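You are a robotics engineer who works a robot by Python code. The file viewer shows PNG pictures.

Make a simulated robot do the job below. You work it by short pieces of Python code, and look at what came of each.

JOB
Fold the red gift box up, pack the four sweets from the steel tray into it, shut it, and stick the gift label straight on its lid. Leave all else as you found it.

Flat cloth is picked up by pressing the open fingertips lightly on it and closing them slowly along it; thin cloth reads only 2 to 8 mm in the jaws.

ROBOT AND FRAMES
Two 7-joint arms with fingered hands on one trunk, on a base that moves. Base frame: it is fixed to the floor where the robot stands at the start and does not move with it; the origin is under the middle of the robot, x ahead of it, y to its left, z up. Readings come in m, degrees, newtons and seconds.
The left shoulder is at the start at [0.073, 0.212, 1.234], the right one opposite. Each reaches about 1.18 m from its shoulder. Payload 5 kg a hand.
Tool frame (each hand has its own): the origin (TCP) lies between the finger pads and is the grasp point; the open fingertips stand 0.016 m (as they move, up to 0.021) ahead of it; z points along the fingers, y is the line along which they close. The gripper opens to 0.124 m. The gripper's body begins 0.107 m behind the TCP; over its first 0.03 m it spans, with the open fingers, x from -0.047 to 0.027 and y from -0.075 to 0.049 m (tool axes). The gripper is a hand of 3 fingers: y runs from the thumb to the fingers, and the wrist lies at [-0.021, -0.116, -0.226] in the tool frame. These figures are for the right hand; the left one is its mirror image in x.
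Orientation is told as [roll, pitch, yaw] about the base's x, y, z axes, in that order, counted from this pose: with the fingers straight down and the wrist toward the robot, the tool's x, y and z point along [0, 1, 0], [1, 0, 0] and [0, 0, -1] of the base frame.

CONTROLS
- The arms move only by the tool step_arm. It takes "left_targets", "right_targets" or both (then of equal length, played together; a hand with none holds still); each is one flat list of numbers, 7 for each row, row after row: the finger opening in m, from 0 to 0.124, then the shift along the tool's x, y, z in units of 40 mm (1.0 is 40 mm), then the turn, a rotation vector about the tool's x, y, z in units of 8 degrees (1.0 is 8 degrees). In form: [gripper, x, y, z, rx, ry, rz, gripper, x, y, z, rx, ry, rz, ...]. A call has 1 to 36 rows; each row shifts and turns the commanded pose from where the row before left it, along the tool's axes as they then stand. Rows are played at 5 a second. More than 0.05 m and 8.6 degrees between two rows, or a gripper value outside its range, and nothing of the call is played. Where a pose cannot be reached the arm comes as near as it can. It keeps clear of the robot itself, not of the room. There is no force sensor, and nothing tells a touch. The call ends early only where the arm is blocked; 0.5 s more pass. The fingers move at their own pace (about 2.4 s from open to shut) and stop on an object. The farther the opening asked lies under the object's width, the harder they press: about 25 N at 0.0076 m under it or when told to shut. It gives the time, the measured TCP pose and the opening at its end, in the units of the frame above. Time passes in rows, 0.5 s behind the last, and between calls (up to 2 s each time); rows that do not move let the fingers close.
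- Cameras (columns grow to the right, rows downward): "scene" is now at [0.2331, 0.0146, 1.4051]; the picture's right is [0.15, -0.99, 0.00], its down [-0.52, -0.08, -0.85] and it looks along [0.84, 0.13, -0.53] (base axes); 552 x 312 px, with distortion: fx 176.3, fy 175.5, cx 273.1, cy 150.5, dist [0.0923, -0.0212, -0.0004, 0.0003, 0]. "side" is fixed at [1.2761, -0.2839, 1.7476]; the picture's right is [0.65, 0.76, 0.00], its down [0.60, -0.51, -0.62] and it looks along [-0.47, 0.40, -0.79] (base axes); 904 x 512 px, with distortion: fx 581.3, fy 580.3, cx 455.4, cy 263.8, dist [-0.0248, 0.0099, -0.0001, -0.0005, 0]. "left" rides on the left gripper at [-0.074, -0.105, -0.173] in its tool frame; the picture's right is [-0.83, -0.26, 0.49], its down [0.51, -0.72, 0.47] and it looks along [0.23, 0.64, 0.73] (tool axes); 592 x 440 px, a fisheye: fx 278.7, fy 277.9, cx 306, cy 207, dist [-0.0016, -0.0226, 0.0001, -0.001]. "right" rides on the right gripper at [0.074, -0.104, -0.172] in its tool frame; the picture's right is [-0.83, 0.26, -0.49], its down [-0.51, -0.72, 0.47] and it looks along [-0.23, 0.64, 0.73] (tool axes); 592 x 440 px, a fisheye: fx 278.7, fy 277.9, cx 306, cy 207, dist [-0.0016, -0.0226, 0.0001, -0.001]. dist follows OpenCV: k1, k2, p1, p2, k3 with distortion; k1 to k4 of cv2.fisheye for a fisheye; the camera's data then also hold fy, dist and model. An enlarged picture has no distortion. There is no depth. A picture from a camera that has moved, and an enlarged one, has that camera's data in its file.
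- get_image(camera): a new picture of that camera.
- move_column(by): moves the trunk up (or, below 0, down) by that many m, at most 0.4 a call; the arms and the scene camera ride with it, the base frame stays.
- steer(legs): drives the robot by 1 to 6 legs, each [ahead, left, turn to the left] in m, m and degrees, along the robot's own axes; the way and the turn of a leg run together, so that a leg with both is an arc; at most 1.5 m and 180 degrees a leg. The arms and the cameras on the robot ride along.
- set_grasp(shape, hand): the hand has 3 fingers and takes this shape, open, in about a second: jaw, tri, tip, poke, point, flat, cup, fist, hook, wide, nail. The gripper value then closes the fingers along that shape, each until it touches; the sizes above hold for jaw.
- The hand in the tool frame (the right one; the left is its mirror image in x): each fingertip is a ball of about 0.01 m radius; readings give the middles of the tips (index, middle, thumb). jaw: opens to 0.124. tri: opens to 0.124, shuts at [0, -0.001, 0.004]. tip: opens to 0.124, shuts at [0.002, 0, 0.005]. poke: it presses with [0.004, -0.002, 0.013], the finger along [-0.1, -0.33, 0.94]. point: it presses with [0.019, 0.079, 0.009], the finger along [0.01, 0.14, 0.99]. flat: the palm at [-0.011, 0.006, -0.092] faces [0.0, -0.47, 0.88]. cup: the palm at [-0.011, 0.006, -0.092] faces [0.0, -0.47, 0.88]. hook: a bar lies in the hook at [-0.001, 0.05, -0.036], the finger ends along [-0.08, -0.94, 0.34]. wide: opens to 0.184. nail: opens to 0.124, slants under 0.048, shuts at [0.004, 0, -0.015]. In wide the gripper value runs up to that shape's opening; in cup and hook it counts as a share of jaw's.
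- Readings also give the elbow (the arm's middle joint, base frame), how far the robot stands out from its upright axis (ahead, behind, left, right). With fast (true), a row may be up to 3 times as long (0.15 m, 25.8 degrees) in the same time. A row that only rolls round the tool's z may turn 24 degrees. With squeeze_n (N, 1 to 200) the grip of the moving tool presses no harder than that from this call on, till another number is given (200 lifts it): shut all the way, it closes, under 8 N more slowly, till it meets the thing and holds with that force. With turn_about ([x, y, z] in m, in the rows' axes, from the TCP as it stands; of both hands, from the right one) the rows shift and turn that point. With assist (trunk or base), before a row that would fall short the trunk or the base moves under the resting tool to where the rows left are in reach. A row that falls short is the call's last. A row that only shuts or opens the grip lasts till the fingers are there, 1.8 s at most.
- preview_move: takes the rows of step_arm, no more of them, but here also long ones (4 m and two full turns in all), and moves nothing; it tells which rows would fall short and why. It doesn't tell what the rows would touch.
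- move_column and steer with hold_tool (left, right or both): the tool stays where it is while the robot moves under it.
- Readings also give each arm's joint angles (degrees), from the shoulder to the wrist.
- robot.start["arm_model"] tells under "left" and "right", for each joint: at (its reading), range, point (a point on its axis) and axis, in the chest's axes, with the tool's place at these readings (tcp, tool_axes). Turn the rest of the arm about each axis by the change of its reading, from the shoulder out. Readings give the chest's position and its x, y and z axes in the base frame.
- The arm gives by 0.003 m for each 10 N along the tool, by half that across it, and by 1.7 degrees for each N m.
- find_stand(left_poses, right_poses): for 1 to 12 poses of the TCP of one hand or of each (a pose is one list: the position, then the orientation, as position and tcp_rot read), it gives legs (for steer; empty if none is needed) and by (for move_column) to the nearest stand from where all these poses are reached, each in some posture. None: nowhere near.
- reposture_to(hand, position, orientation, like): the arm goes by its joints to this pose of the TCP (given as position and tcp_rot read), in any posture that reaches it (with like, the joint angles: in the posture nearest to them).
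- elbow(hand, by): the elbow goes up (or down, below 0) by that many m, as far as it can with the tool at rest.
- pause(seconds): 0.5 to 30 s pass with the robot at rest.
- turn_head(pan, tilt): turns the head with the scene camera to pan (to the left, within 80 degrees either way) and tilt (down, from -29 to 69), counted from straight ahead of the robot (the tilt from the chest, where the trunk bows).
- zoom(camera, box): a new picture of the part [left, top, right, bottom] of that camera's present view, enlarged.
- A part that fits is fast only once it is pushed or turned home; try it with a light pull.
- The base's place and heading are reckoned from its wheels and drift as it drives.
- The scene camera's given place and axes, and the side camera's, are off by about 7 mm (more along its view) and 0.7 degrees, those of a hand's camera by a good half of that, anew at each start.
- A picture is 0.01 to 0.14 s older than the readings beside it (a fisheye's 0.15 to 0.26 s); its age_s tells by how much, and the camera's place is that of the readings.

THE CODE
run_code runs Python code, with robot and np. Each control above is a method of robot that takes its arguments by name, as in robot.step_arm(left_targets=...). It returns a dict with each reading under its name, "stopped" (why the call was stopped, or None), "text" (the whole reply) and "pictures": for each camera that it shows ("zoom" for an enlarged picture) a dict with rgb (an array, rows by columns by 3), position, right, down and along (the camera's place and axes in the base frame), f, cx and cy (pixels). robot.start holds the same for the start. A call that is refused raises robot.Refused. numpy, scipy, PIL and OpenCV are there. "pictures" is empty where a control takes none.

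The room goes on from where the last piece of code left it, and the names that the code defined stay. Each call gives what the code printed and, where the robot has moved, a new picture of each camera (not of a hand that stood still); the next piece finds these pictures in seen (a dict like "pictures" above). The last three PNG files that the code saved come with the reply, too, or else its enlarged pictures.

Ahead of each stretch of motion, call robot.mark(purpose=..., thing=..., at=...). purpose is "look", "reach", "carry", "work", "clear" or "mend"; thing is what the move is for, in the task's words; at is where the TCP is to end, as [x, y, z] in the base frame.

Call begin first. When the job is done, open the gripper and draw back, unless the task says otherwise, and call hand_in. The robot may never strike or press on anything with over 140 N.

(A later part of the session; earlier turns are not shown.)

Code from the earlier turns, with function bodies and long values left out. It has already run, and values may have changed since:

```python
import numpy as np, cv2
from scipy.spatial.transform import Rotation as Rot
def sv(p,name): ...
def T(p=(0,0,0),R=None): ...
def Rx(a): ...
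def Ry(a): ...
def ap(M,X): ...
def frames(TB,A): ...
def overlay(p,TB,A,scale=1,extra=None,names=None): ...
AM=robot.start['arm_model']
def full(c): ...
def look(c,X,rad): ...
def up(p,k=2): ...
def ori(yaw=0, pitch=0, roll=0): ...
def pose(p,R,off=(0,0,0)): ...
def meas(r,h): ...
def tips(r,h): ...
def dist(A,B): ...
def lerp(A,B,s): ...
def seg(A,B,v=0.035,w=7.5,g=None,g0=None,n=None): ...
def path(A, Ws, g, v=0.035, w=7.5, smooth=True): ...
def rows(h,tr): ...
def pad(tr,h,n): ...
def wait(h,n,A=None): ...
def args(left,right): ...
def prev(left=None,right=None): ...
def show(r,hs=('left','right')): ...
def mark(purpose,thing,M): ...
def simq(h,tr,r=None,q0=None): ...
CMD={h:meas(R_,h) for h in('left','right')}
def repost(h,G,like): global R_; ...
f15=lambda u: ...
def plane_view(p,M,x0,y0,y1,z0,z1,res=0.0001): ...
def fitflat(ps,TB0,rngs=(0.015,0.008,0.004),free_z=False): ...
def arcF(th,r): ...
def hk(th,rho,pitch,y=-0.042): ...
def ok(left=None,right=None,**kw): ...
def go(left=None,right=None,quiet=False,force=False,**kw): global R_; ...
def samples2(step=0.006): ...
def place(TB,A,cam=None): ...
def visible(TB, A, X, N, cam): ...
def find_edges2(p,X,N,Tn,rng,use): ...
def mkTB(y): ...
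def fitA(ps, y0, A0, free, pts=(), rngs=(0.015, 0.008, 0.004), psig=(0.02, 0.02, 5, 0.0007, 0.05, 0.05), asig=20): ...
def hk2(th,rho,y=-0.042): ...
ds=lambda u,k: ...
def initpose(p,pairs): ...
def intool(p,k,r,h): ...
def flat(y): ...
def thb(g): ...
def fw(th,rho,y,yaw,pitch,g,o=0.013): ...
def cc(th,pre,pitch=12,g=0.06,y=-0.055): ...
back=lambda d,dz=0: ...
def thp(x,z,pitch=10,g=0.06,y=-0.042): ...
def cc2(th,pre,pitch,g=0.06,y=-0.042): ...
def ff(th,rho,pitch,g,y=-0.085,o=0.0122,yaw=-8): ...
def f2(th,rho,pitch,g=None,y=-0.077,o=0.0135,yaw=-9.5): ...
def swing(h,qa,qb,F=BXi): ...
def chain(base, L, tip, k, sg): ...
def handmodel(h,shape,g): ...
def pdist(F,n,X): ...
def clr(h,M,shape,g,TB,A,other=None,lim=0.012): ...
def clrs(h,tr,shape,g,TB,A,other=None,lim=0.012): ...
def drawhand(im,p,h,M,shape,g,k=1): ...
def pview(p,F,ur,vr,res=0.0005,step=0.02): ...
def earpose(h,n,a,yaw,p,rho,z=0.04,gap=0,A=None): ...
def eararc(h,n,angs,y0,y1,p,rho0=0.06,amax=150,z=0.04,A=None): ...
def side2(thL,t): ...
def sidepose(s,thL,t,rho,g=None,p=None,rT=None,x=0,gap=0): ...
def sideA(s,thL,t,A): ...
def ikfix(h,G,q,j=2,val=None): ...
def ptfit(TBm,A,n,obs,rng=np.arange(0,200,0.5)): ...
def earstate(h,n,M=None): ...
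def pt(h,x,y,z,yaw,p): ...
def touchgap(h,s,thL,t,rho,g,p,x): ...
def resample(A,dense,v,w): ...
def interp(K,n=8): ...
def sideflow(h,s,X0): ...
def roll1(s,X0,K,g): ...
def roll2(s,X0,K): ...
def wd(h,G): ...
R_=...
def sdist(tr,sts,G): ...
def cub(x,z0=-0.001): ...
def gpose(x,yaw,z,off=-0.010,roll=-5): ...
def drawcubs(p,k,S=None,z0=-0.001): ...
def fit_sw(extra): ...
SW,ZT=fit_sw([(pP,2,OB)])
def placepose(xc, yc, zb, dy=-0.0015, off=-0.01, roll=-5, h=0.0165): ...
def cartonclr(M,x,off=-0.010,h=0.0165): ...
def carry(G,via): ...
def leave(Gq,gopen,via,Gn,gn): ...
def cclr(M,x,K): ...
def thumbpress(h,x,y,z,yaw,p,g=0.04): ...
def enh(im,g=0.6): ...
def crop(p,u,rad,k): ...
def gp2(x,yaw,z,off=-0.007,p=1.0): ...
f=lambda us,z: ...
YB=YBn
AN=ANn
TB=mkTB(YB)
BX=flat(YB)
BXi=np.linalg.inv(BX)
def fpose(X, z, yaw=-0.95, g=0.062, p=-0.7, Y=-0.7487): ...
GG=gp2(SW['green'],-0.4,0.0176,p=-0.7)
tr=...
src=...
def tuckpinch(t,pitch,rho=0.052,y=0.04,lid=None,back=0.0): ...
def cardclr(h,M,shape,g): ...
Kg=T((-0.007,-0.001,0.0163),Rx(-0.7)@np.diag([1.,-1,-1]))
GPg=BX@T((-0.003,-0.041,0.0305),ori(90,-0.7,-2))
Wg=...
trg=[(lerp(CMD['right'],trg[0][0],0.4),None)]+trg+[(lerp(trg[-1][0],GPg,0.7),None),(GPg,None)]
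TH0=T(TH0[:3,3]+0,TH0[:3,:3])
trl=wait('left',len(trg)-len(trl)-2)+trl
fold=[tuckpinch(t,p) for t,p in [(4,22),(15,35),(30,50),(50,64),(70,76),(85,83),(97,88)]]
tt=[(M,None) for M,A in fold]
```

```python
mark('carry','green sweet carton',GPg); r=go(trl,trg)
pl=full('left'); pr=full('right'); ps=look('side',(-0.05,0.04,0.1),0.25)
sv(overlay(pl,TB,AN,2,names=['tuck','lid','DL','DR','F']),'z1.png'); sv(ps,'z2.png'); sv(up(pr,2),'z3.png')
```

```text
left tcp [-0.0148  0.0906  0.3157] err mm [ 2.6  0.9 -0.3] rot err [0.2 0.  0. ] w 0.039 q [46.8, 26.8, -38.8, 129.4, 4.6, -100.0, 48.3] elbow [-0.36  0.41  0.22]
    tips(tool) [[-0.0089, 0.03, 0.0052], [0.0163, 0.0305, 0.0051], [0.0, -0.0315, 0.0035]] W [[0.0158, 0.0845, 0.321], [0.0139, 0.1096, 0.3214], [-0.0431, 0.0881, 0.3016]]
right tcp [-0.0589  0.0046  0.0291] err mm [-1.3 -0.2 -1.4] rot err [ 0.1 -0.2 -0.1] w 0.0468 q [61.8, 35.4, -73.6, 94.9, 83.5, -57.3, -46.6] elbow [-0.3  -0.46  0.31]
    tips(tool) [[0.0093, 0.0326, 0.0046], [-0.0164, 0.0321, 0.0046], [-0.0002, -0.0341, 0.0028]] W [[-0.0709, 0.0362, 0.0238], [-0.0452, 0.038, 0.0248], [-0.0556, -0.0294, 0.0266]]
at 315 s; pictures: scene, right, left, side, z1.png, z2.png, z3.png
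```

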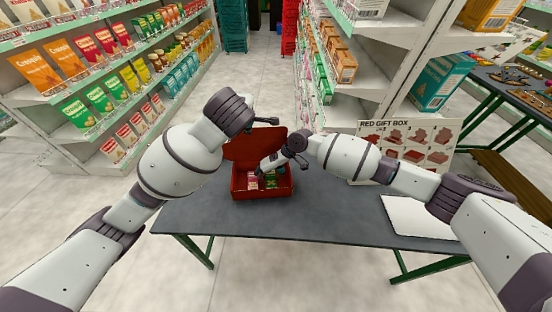

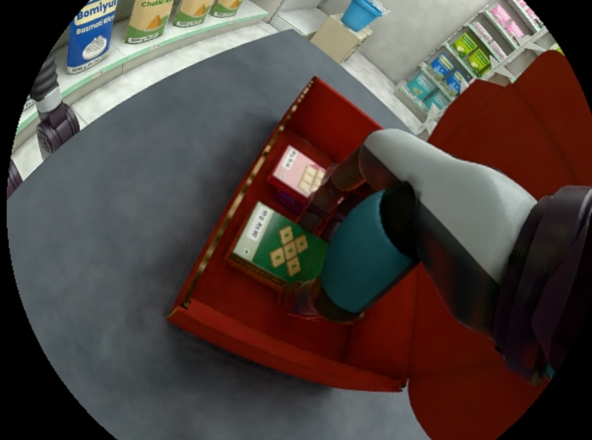

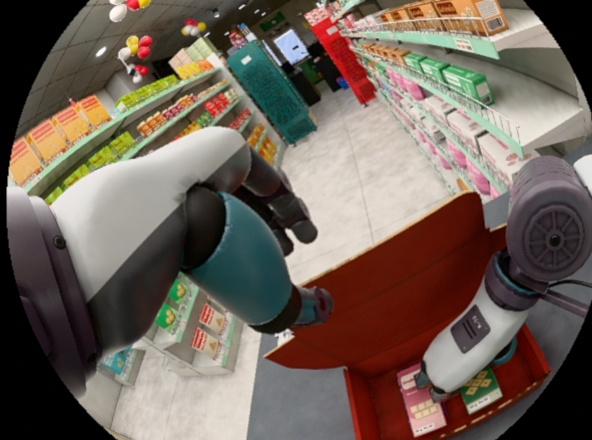

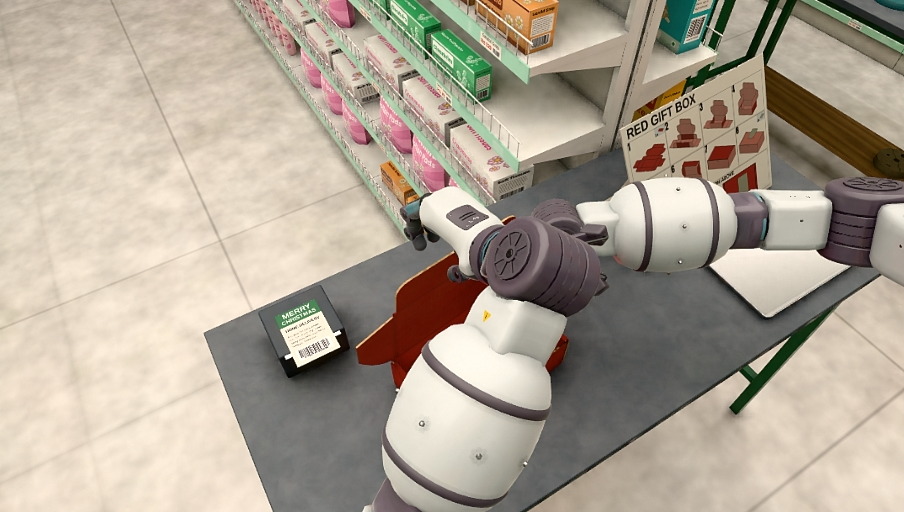

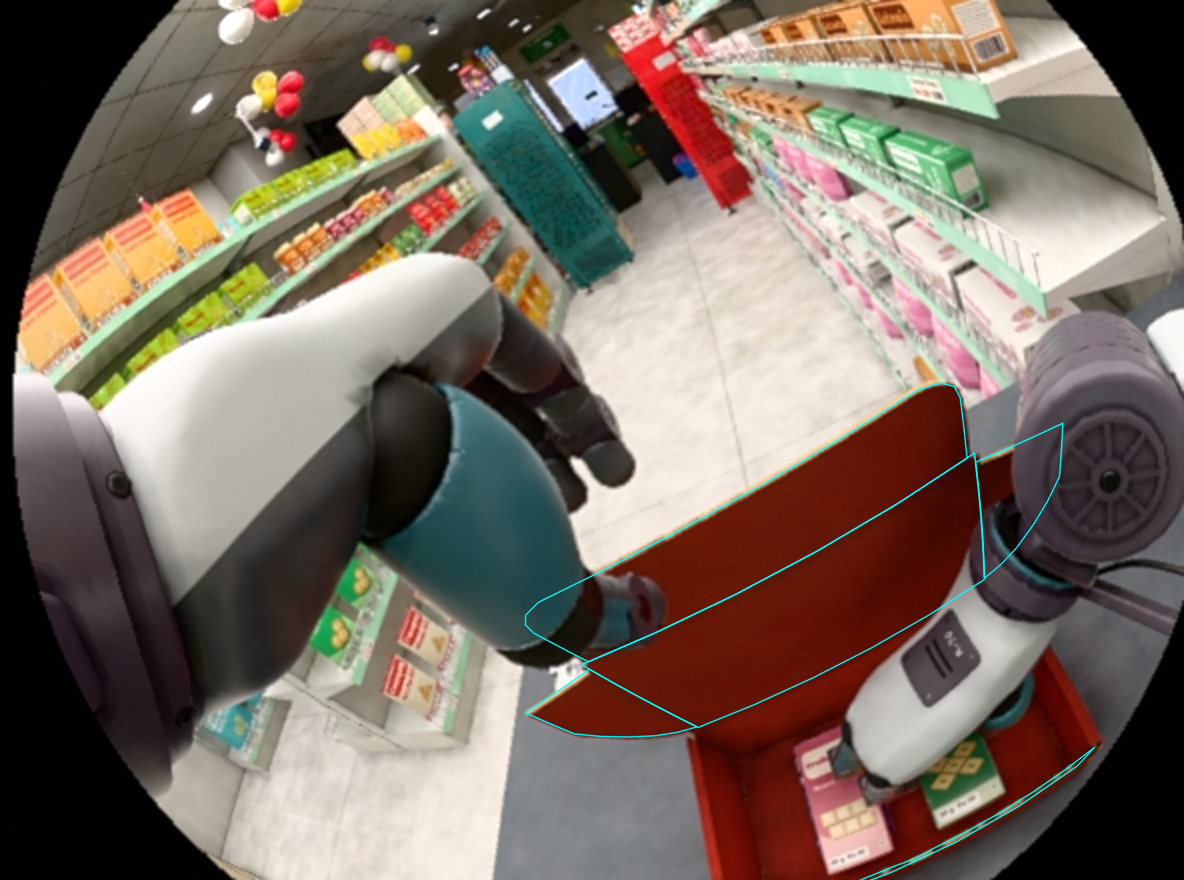

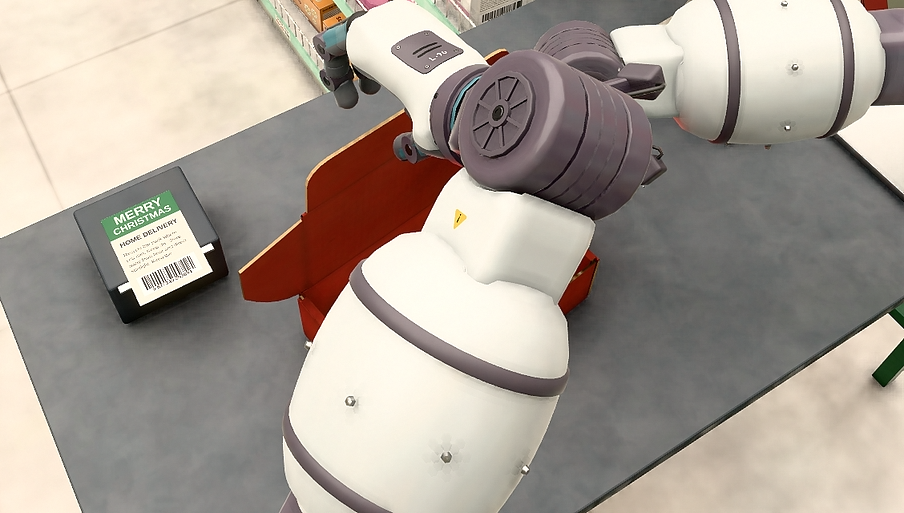

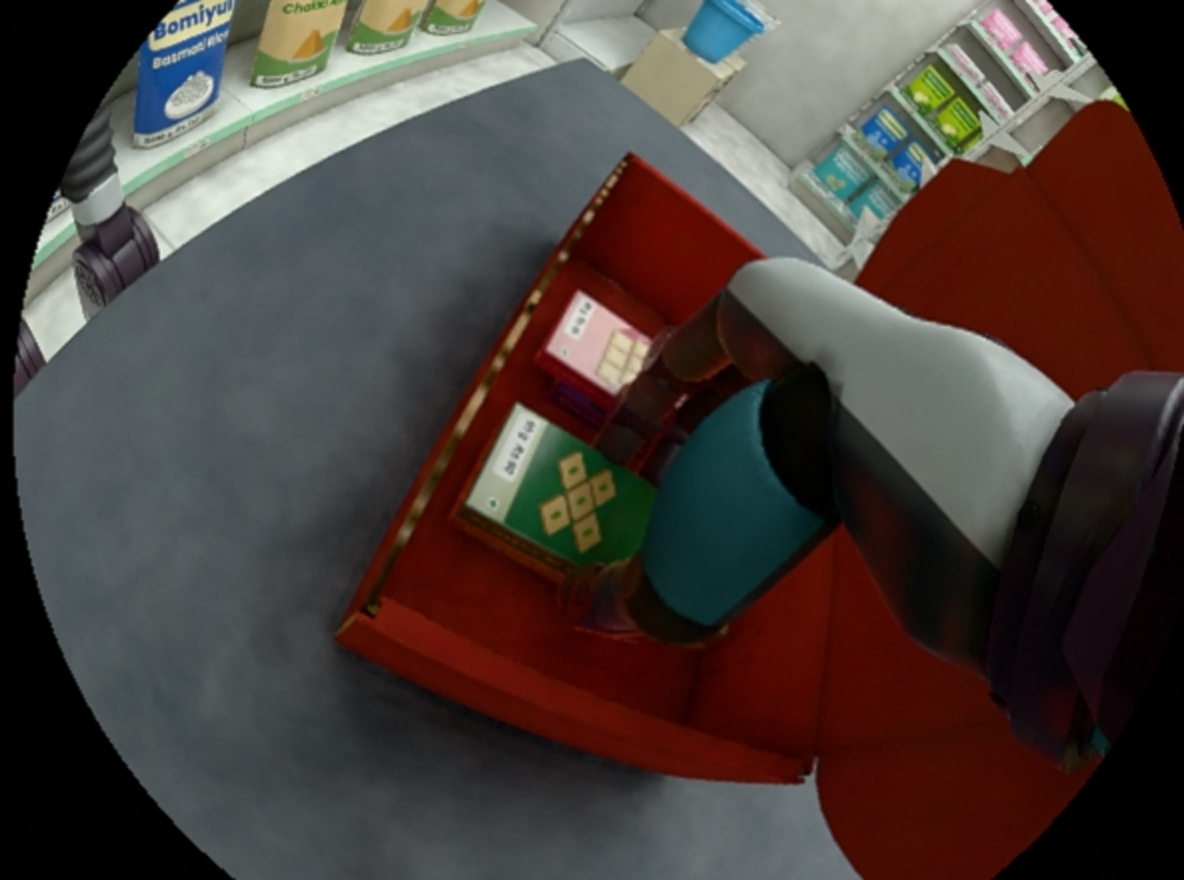

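```python
src='''
def lidA(phi,t=66,th=0,A=None):
    # phi: the lid's opening in degrees over the rim
    A=A or AN; return {**A,'lid':180-phi-A['B'],'tuck':t,'DL':th,'DR':th}
def corner(h,phi,th,rho,yaw,p,g,sT=0.085,gap=0.0,tilt=0.0,roll=0):
    sy=1 if h=='left' else -1; F=frames(TB,lidA(phi))['lid']; t=np.radians(th); R=0.0115+gap
    c=ap(F,(sT,sy*(0.1172+rho*np.cos(t)+R*np.sin(t)),-0.001+rho*np.sin(t)-R*np.cos(t)))
    return pose(c,BX[:3,:3]@Ry(-tilt)@ori(-sy*yaw,p,sy*roll),thb(g))
def fingers(h,M,g):
    sx=-1 if h=='left' else 1
    return ap(M,[(sx*0.009,g/2+0.0097,0.005),(-sx*0.016,g/2+0.0099,0.005)])
'''
open('lib8.py','a').write(src); exec(src)
for p in (15,25,35):
  print('pitch',p)
  for th,rho,yaw in [(0,0.056,72),(30,0.052,66),(60,0.048,58),(92,0.043,48)]:
    g=0.07; M=corner('left',85,th,rho,yaw,p,g,tilt=5); A=lidA(85,66,th); F=np.linalg.inv(frames(TB,A)['lid'])
    print(th,np.round(ap(F,fingers('left',M,g)),3).tolist(),clr('left',M,'jaw',g,TB,A,lim=0.015),round(wd('left',M),2))
```

```text
pitch 15
0 [[0.107, 0.087, -0.031], [0.107, 0.095, -0.055]] {'DL/thumb': -8, 'DL/thumbtip': -7} 0.66
30 [[0.107, 0.084, -0.012], [0.107, 0.094, -0.035]] {'lid/index': -3, 'lid/indextip': 0, 'DL/thumb': -3, 'DL/thumbtip': -2, 'tuck/index': -3, 'tuck/indextip': 14} 0.62
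60 [[0.107, 0.072, -0.004], [0.107, 0.085, -0.025]] {'lid/index': -11, 'lid/indextip': -8, 'lid/middle': 12, 'lid/middletip': 13, 'DL/thumb': 3, 'DL/thumbtip': -1, 'tuck/index': -9, 'tuck/indextip': 11, 'tuck/middle': 13} 0.58
92 [[0.107, 0.056, -0.01], [0.107, 0.073, -0.028]] {'lid/index': -5, 'lid/indextip': -3, 'DL/thumb': 8, 'DL/thumbtip': -1, 'tuck/index': -5, 'tuck/indextip': 13, 'tuck/thumb': 15} 0.55
pitch 25
0 [[0.122, 0.092, -0.029], [0.122, 0.099, -0.053]] {'lid/index': 14, 'DL/thumb': -5, 'DL/thumbtip': -7, 'tuck/index': 14} 0.66
30 [[0.122, 0.089, -0.01], [0.122, 0.099, -0.033]] {'lid/index': -5, 'lid/indextip': -3, 'DL/thumb': -2, 'DL/thumbtip': -2, 'tuck/index': -4, 'tuck/indextip': 0} 0.62
60 [[0.122, 0.076, -0.001], [0.122, 0.089, -0.023]] {'lid/index': -10, 'lid/indextip': -10, 'lid/middle': 8, 'lid/middletip': 10, 'DL/thumb': 4, 'DL/thumbtip': -1, 'tuck/index': -10, 'tuck/indextip': -4, 'tuck/middle': 9, 'tuck/middletip': 12} 0.58
92 [[0.122, 0.06, -0.006], [0.122, 0.076, -0.025]] {'lid/index': -9, 'lid/indextip': -7, 'lid/middle': 10, 'lid/middletip': 12, 'DL/thumb': 11, 'DL/thumbtip': -1, 'tuck/index': -8, 'tuck/indextip': -3, 'tuck/middle': 11, 'tuck/middletip': 14} 0.55
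pitch 35
0 [[0.135, 0.099, -0.027], [0.136, 0.107, -0.051]] {'lid/index': 13, 'lid/indextip': 13, 'DL/thumb': -2, 'DL/thumbtip': -6, 'tuck/index': 14, 'tuck/indextip': 14} 0.67
30 [[0.135, 0.096, -0.007], [0.136, 0.106, -0.03]] {'lid/index': -3, 'lid/indextip': -7, 'DL/index': 13, 'DL/indextip': 11, 'DL/thumb': 1, 'DL/thumbtip': -1, 'tuck/index': -4, 'tuck/indextip': -6} 0.63
60 [[0.135, 0.083, 0.003], [0.136, 0.096, -0.019]] {'lid/index': -1, 'lid/indextip': -8, 'lid/middle': 6, 'lid/middletip': 5, 'DL/thumb': 6, 'DL/thumbtip': -1, 'tuck/index': -8, 'tuck/indextip': -9, 'tuck/middle': 6, 'tuck/middletip': 5} 0.59
92 [[0.135, 0.065, -0.001], [0.136, 0.082, -0.02]] {'lid/index': -3, 'lid/indextip': -10, 'lid/middle': 7, 'lid/middletip': 6, 'DL/thumb': 13, 'DL/thumbtip': -1, 'tuck/index': -7, 'tuck/indextip': -10, 'tuck/middle': 7, 'tuck/middletip': 6} 0.55
at 315 s; pictures: none, as the robot has not moved
```

```python
def partd(h,M,g,A,names=('lid','tuck','DL','DR','L','R','Ls','Rs','B','F')):
    N,X,r=handmodel(h,'jaw',g); X=ap(M,X); Fr=frames(TB,A); D={n:pdist(Fr[n],n,X)-r for n in names}
    return N,X,D
def rep(h,M,g,A):
    N,X,D=partd(h,M,g,A); d=np.min(list(D.values()),0); i=np.where(N=='thumbtip')[0]
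    o={k:round(d[N==k].min()*1000) for k in ('thumb','thumbtip','index','indextip','middle','middletip','palm','cam')}; o['tipend']=round(d[i[-1]]*1000); return o
for th,rho,L in [(0,0.056,[(88,20,-12),(85,20,-15),(80,25,-18),(90,25,-8)]),(30,0.052,[(65,20,-8),(62,20,-5),(58,20,0)]),(60,0.048,[(50,20,-3),(48,20,0),(45,20,3)]),(92,0.043,[(42,20,0),(40,20,5),(38,25,0),(40,15,5)])]:
    for yaw,p,tilt in L:
        for g in (0.07,):
            M=corner('left',87,th,rho,yaw,p,g,tilt=tilt); A=lidA(87,66,th); F=np.linalg.inv(frames(TB,A)['lid'])
            print(th,(yaw,p,tilt,g),np.round(ap(F,fingers('left',M,g)),3).tolist(),rep('left',M,g,A))
```

```text
0 (88, 20, -12, 0.07) [[0.115, 0.088, -0.014], [0.108, 0.088, -0.038]] {'thumb': 2, 'thumbtip': -1, 'index': 6, 'indextip': 2, 'middle': 31, 'middletip': 26, 'palm': 56, 'cam': 140, 'tipend': -1}
0 (85, 20, -15, 0.07) [[0.113, 0.087, -0.02], [0.106, 0.089, -0.044]] {'thumb': 3, 'thumbtip': -1, 'index': 13, 'indextip': 8, 'middle': 38, 'middletip': 31, 'palm': 58, 'cam': 140, 'tipend': -1}
0 (80, 25, -18, 0.07) [[0.117, 0.09, -0.031], [0.108, 0.095, -0.054]] {'thumb': 2, 'thumbtip': -1, 'index': 25, 'indextip': 19, 'middle': 49, 'middletip': 41, 'palm': 66, 'cam': 140, 'tipend': -1}
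0 (90, 25, -8, 0.07) [[0.123, 0.091, -0.011], [0.118, 0.09, -0.035]] {'thumb': 2, 'thumbtip': -1, 'index': 1, 'indextip': -1, 'middle': 26, 'middletip': 23, 'palm': 60, 'cam': 140, 'tipend': -1}
30 (65, 20, -8, 0.07) [[0.108, 0.087, -0.018], [0.104, 0.097, -0.04]] {'thumb': 1, 'thumbtip': -1, 'index': 9, 'indextip': 6, 'middle': 33, 'middletip': 28, 'palm': 44, 'cam': 137, 'tipend': -1}
30 (62, 20, -5, 0.07) [[0.11, 0.088, -0.021], [0.107, 0.1, -0.043]] {'thumb': -1, 'thumbtip': -1, 'index': 10, 'indextip': 9, 'middle': 34, 'middletip': 30, 'palm': 43, 'cam': 136, 'tipend': -1}
30 (58, 20, 0, 0.07) [[0.112, 0.091, -0.024], [0.111, 0.104, -0.045]] {'thumb': -4, 'thumbtip': -3, 'index': 10, 'indextip': 12, 'middle': 33, 'middletip': 33, 'palm': 41, 'cam': 135, 'tipend': -1}
60 (50, 20, -3, 0.07) [[0.109, 0.08, -0.016], [0.107, 0.096, -0.035]] {'thumb': 2, 'thumbtip': -1, 'index': 3, 'indextip': 4, 'middle': 24, 'middletip': 23, 'palm': 32, 'cam': 126, 'tipend': -1}
60 (48, 20, 0, 0.07) [[0.112, 0.082, -0.017], [0.111, 0.098, -0.036]] {'thumb': 1, 'thumbtip': -1, 'index': 3, 'indextip': 5, 'middle': 23, 'middletip': 23, 'palm': 30, 'cam': 126, 'tipend': -1}
60 (45, 20, 3, 0.07) [[0.114, 0.084, -0.019], [0.114, 0.102, -0.037]] {'thumb': 0, 'thumbtip': -1, 'index': 3, 'indextip': 7, 'middle': 23, 'middletip': 25, 'palm': 29, 'cam': 126, 'tipend': -1}
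92 (42, 20, 0, 0.07) [[0.111, 0.063, -0.017], [0.11, 0.082, -0.033]] {'thumb': 8, 'thumbtip': -1, 'index': 2, 'indextip': 4, 'middle': 21, 'middletip': 21, 'palm': 24, 'cam': 109, 'tipend': -1}
92 (40, 20, 5, 0.07) [[0.116, 0.065, -0.016], [0.117, 0.084, -0.032]] {'thumb': 7, 'thumbtip': -1, 'index': 0, 'indextip': 3, 'middle': 17, 'middletip': 20, 'palm': 21, 'cam': 113, 'tipend': -1}
92 (38, 25, 0, 0.07) [[0.118, 0.069, -0.019], [0.118, 0.089, -0.034]] {'thumb': 8, 'thumbtip': -1, 'index': 3, 'indextip': 7, 'middle': 20, 'middletip': 22, 'palm': 24, 'cam': 115, 'tipend': -1}
92 (40, 15, 5, 0.07) [[0.109, 0.064, -0.018], [0.109, 0.083, -0.034]] {'thumb': 6, 'thumbtip': -1, 'index': 2, 'indextip': 6, 'middle': 20, 'middletip': 22, 'palm': 21, 'cam': 106, 'tipend': -1}
at 315 s; pictures: none, as the robot has not moved
```

```python
RW2=corner('right',87,0,0.06,85,20,0.07,tilt=-14,gap=0.038,sT=0.095)
print(ap(BXi,RW2[:3,3]))
low=T((0,0,-0.001))@GPg
a=[(low,0.058),(low,0.058),(BX@T((-0.003,-0.041,0.05),ori(90,-0.7,-3)),0.058)]
b=path(a[-1][0],[BX@T((-0.008,-0.045,0.115),ori(90,0,-4)),BX@T((0.0,-0.15,0.21),ori(88,10,-2)),BX@T((0.045,-0.185,0.268),ori(86,18,4)),BX@T((0.125,-0.175,0.255),Ry(10)@ori(85,20)),RW2],0.07,v=0.04,w=7.5)
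b=[(M,0.058 if i<3 else 0.07) for i,(M,_) in enumerate(b)]
trr=a+b
TP0,_=tuckpinch(AN['tuck'],20)
trl=wait('left',7)+[(M,0.024) for M,_ in seg(CMD['left'],TP0,n=3)]+[(TP0,0.0)]+wait('left',3,TP0)
aa=args(trl,trr); print(len(trr),len(trl))
for i,((M,_),(L,_)) in enumerate(zip(aa['right'],aa['left'])):
    o=clr('right',M,'jaw',0.065,TB,AN,other=('left',L,'jaw',0.03),lim=0.02)
    print(i,np.round(ap(BXi,M[:3,3]),3),o,cardclr('right',M,'jaw',0.07))
for q,e,el in simq('right',trr)[::3]: print(np.round(q),round(e,4),np.round(el,2))
print(ok(trl,trr))
```

```text
[ 0.134  -0.1357  0.1886]
14 14
0 [-0.003 -0.041  0.03 ] {'base/indextip': 14, 'base/middletip': 14, 'base/thumbtip': 16, 'lid/wrist': 10, 'DR/wrist': 11, 'tuck/wrist': 9, 'Rs/thumb': 18, 'Ri/thumb': 17, 'Ri/thumbtip': 18, 'table/indextip': 16, 'table/middletip': 17, 'table/thumbtip': 18} ('wrist', 217)
1 [-0.003 -0.041  0.03 ] {'base/indextip': 14, 'base/middletip': 14, 'base/thumbtip': 16, 'lid/wrist': 10, 'DR/wrist': 11, 'tuck/wrist': 9, 'Rs/thumb': 18, 'Ri/thumb': 17, 'Ri/thumbtip': 18, 'table/indextip': 16, 'table/middletip': 17, 'table/thumbtip': 18} ('wrist', 217)
2 [-0.003 -0.041  0.05 ] {'lid/wrist': 15, 'DR/wrist': 17, 'tuck/wrist': 10, 'Rs/thumb': 18, 'Rs/thumbtip': 19, 'Ri/thumb': 17, 'Ri/thumbtip': 18} ('wrist', 223)
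3 [-0.006 -0.043  0.089] {'tuck/wrist': 12} ('wrist', 230)
4 [-0.006 -0.059  0.123] {'tuck/wrist': 18} ('wrist', 220)
5 [-0.005 -0.085  0.152] {} ('wrist', 199)
6 [-0.003 -0.114  0.178] {} ('wrist', 179)
7 [ 0.004 -0.141  0.205] {} ('wrist', 163)
8 [ 0.017 -0.164  0.232] {'tuck/middle': 14, 'tuck/middletip': 16} ('wrist', 150)
9 [ 0.042 -0.179  0.258] {'tuck/middle': 14, 'tuck/middletip': 13} ('wrist', 138)
10 [ 0.079 -0.181  0.262] {'tuck/indextip': 19} ('wrist', 125)
11 [ 0.115 -0.173  0.251] {} ('wrist', 116)
12 [ 0.13  -0.155  0.222] {} ('wrist', 101)
13 [ 0.134 -0.136  0.189] {} ('wrist', 90)
[ 61.  35. -73.  95.  84. -58. -47.] 0.0 [-0.3  -0.46  0.3 ]
[ 63.  37. -70. 100.  83. -61. -43.] 0.0 [-0.3  -0.47  0.32]
[ 64.  46. -62. 104.  96. -63. -49.] 0.0 [-0.33 -0.53  0.35]
[ 64.  46. -52.  92. 113. -72. -57.] 0.0 [-0.33 -0.54  0.37]
[ 67.  33. -51.  70. 112. -80. -59.] 0.0 [-0.27 -0.45  0.35]
True
at 315 s; pictures: scene, side
```

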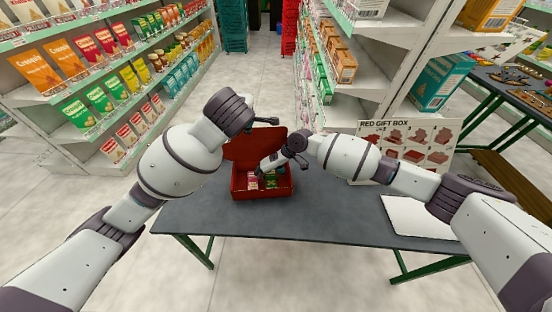

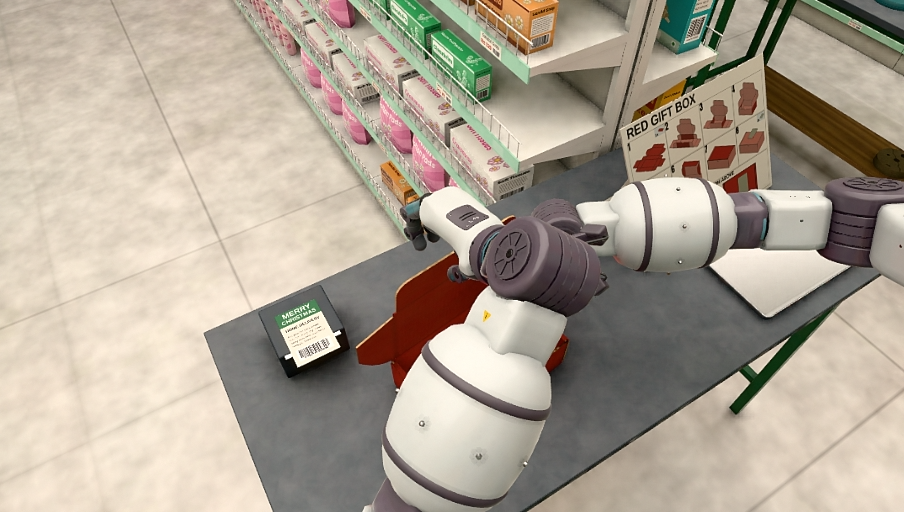

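```python
src='''
def armclr(h,M,el):
    w=ap(M,(0.0213*(1 if h=='left' else -1),-0.1157,-0.2256)); L=np.linalg.norm(el-w); s=np.linspace(0,L,40); X=w+(el-w)*(s/L)[:,None]
    r=np.interp(s,[0,0.08,0.12,0.24,0.28,1],[0.06,0.055,0.075,0.075,0.055,0.065])
    P=np.array([(-0.057+(0.097+0.057)*a-0.03*t,-0.355-0.42*t,0.26*a) for a in np.linspace(0,1,30) for t in np.linspace(0,1,40)])
    return round((np.linalg.norm(X[:,None]-P[None],axis=2).min(1)-r).min()*1000),round((X[:,2]-r).min()*1000)
'''
open('lib8.py','a').write(src); exec(src)
sq=simq('right',trr); cl=[armclr('right',M,el+np.array([0,0,-0.05]))[0] for (M,_),(q,e,el) in zip(trr,sq)]; print(cl)
if min(cl)>15:
    mark('reach','tuck flap of the gift box',TP0); r=go(trl,trr,squeeze_n=25)
    pl=full('left'); pr=full('right'); pc=look('scene',(-0.05,0.04,0.1),0.22)
    sv(overlay(pl,TB,AN,2,names=['tuck','lid','DL','DR','F']),'z1.png'); sv(pc,'z2.png'); sv(overlay(pr,TB,AN,2,names=['tuck','lid','DL','DR','F']),'z3.png')
```

```text
[154, 154, 161, 173, 175, 170, 167, 158, 145, 135, 110, 81, 53, 34]
left tcp [-0.0017  0.0908  0.2795] err mm [ 2.1 -0.1  1.1] rot err [0.2 0.  0. ] w 0.0001 q [44.2, 27.4, -39.5, 126.7, 2.6, -95.1, 48.9] elbow [-0.37  0.41  0.21]
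    tips(tool) [[-0.0081, 0.0054, 0.0043], [0.0148, 0.007, 0.0048], [-0.0004, -0.0141, 0.0034]] W [[0.0056, 0.0834, 0.2772], [0.0051, 0.1063, 0.2774], [-0.0137, 0.0893, 0.2714]]
right tcp [ 0.0862 -0.0786  0.1881] err mm [-1.2 -1.5 -0.6] rot err [-0.1  0.3 -0.2] w 0.0687 q [70.2, 32.3, -59.6, 66.1, 117.4, -75.7, -61.2] elbow [-0.25 -0.44  0.36]
    tips(tool) [[0.009, 0.0439, 0.0045], [-0.0155, 0.0433, 0.0049], [-0.0005, -0.0458, 0.0033]] W [[0.08, -0.0356, 0.1998], [0.1036, -0.0361, 0.1932], [0.0822, -0.1209, 0.1707]]
at 318 s; pictures: scene, right, left, side, z1.png, z2.png, z3.png
```

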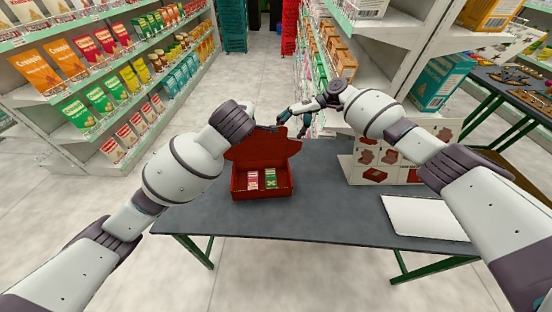

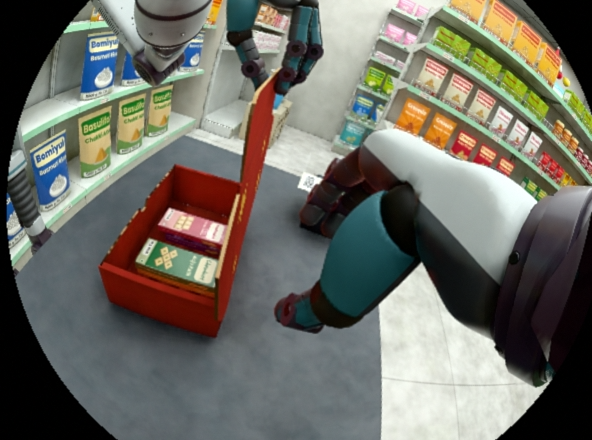

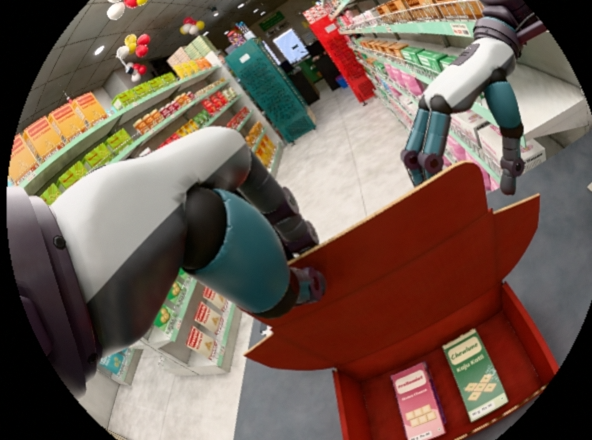

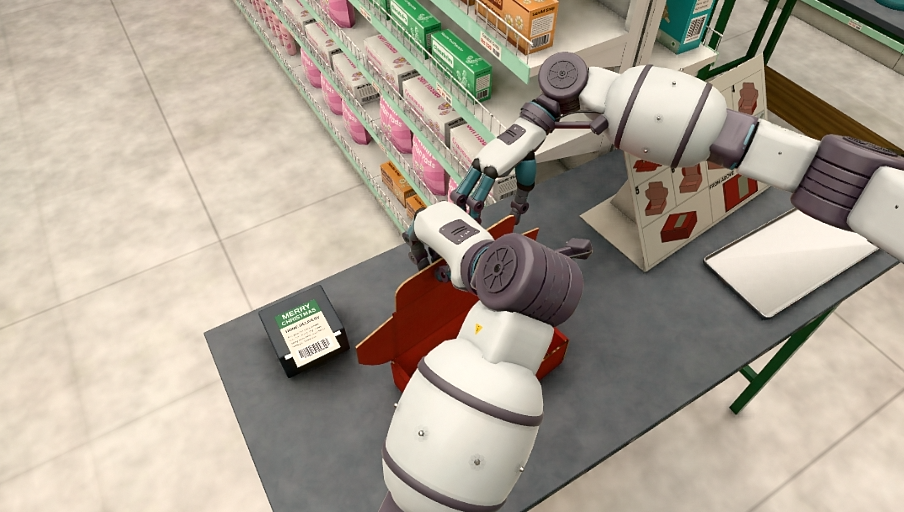

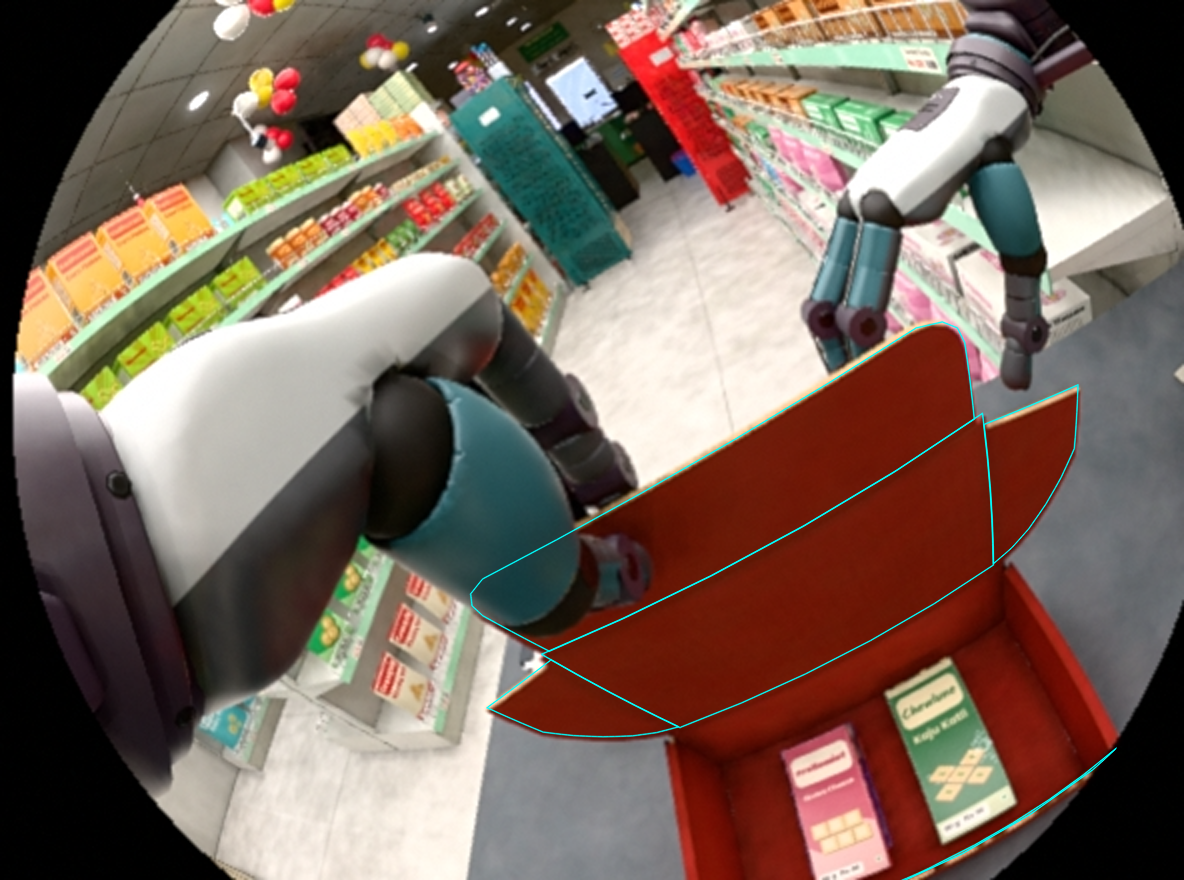

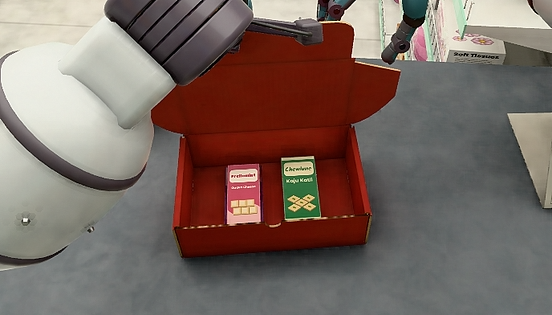

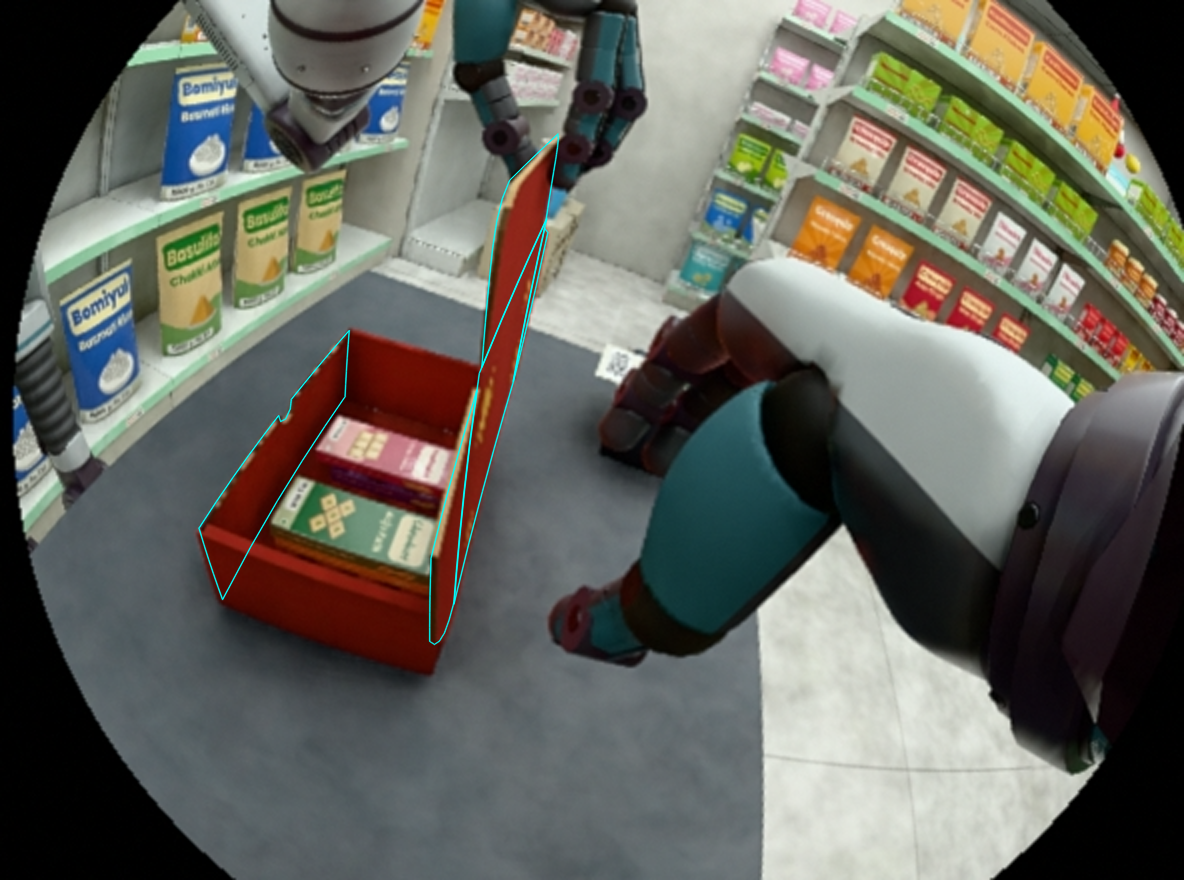

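```python
YBn,ANn=fitA([pl,pr,pc],YB,AN,['B','lid','tuck'],rngs=(0.008,0.004))
tp=tips(R_,'left'); pin=(tp[:2].mean(0)+tp[2])/2; F=frames(mkTB(YBn),ANn)['tuck']
print('pin in tuck',ap(np.linalg.inv(F),pin),ap(np.linalg.inv(F),tp))
off=ap(np.linalg.inv(CMD['left']),pin); print('pin in tool',off)
YB=YBn; AN=ANn; TB=mkTB(YB); BX=flat(YB); BXi=np.linalg.inv(BX)
pinL=ap(np.linalg.inv(F),pin); R0L=CMD['left'][:3,:3]; axY=BX[:3,1]
def tk(t,lid,pitch):
    A={**AN,'tuck':t,'lid':lid}; F=frames(TB,A)['tuck']
    return pose(ap(F,pinL),Rot.from_rotvec(-np.radians(pitch-20)*axY).as_matrix()@R0L,off),A
l0=AN['lid']; t0=AN['tuck']
K=interp([(t0,l0,20),(14,l0-2,31),(30,l0-5,44),(50,l0-8,59),(70,l0-11,72),(85,l0-13,79),(97,l0-14,84)],4)
dense=[(tk(*k)[0],None) for k in K[1:]]
trl,idx=resample(CMD['left'],dense,0.008,4.5); print(len(trl))
for (M,_),i in list(zip(trl,idx))[::2]:
    A=tk(*K[i+1])[1]; print(np.round(K[i+1]),np.round(ap(BXi,M[:3,3]),3),{k:v for k,v in clr('left',M,'jaw',0.002,TB,A,lim=0.03).items() if 'tuck' not in k},clr('right',CMD['right'],'jaw',0.07,TB,A,other=('left',M,'jaw',0.0),lim=0.02))
print([armclr('left',M,el)[1] for (M,_),(q,e,el) in zip(trl,simq('left',trl))],ok(trl))
```

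```text
pose [-0.0564  0.0458  5.4343 -0.0001  0.0013 -0.0046] n [185, 293, 144] med 0.48 {'B': (89.0, 0.3), 'lid': (6.4, 0.4), 'tuck': (1.1, 0.7)}
pin in tuck [0.0525 0.0411 0.0007] [[ 0.0543  0.0315 -0.0084]
 [ 0.0542  0.0544 -0.0102]
 [ 0.0507  0.0393  0.0107]]
pin in tool [ 0.0012 -0.0016  0.0037]
15
[ 7.  6. 25.] [0.054 0.04  0.278] {} {}
[18.  4. 34.] [0.051 0.04  0.276] {} {}
[30.  1. 44.] [0.048 0.04  0.272] {} {}
[40. -0. 52.] [0.045 0.04  0.267] {} {}
[55. -2. 63.] [0.043 0.04  0.26 ] {} {}
[65. -4. 69.] [0.042 0.04  0.251] {} {}
[82. -6. 78.] [0.043 0.04  0.238] {} {'DR/thumbtip': 19}
[97. -8. 84.] [0.045 0.04  0.223] {} {'DR/thumb': 17, 'DR/thumbtip': 17}
[142, 134, 126, 116, 107, 98, 90, 83, 77, 71, 67, 64, 63, 61, 52] True
at 318 s; pictures: scene, side
```

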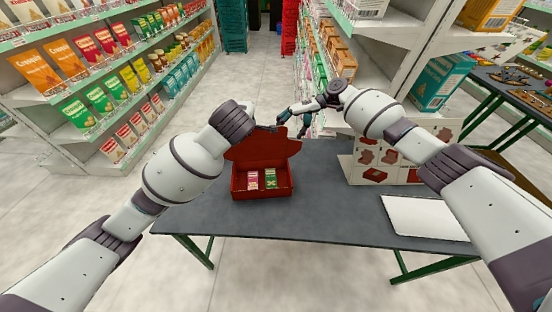

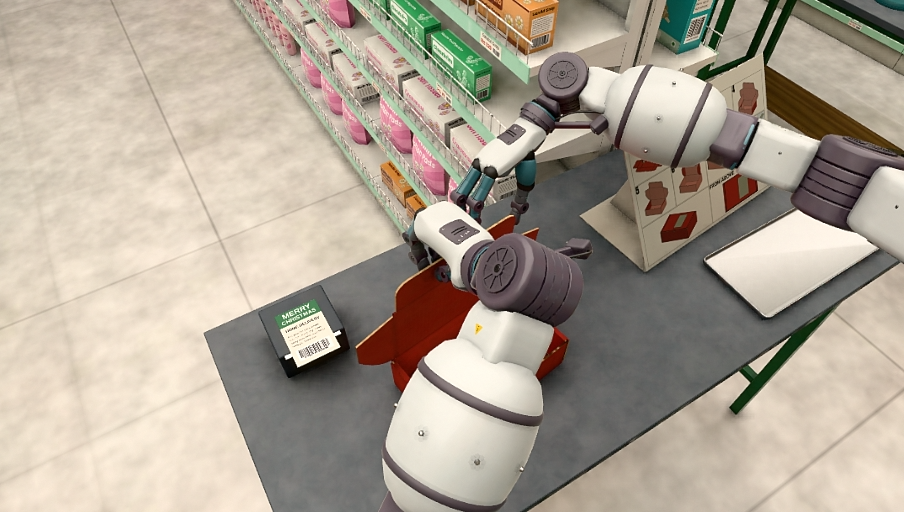

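```python
mark('work','tuck flap of the gift box',trl[-1][0]); r=go(trl[:7]); trl_rest=trl[7:]
A=tk(*K[idx[6]+1])[1]; print(K[idx[6]+1])
pl=full('left'); pr=full('right'); pc=look('scene',(-0.05,0.04,0.1),0.22)
YBn,ANn=fitA([pl,pr,pc],YB,A,['B','lid','tuck'],rngs=(0.012,0.008,0.004))
sv(overlay(pl,mkTB(YBn),ANn,2,names=['tuck','lid','DL','DR','F']),'z1.png'); sv(overlay(pr,mkTB(YBn),ANn,2,names=['tuck','lid','DL','DR','F']),'z3.png')
```

```text
left tcp [-0.0141  0.0885  0.2726] err mm [ 0.8 -1.4  5.4] rot err [-0.  -0.1 -0.3] w 0.0001 q [31.5, 33.3, -48.1, 129.9, -36.1, -71.9, 64.1] elbow [-0.47  0.45  0.17]
    tips(tool) [[-0.0059, 0.0067, 0.0054], [0.0149, 0.0075, 0.0047], [0.0016, -0.0103, 0.0019]] W [[-0.0052, 0.0834, 0.2743], [-0.007, 0.1041, 0.2754], [-0.0193, 0.0897, 0.2634]]
[39.7222 -0.0739 51.5   ]
pose [-0.0515  0.0458  4.6264  0.0007 -0.0029  0.0093] n [117, 261, 143] med 0.51 {'B': (86.9, 0.3), 'lid': (9.0, 0.4), 'tuck': (19.2, 0.7)}
at 320 s; pictures: scene, left, side, z1.png, z3.png
```

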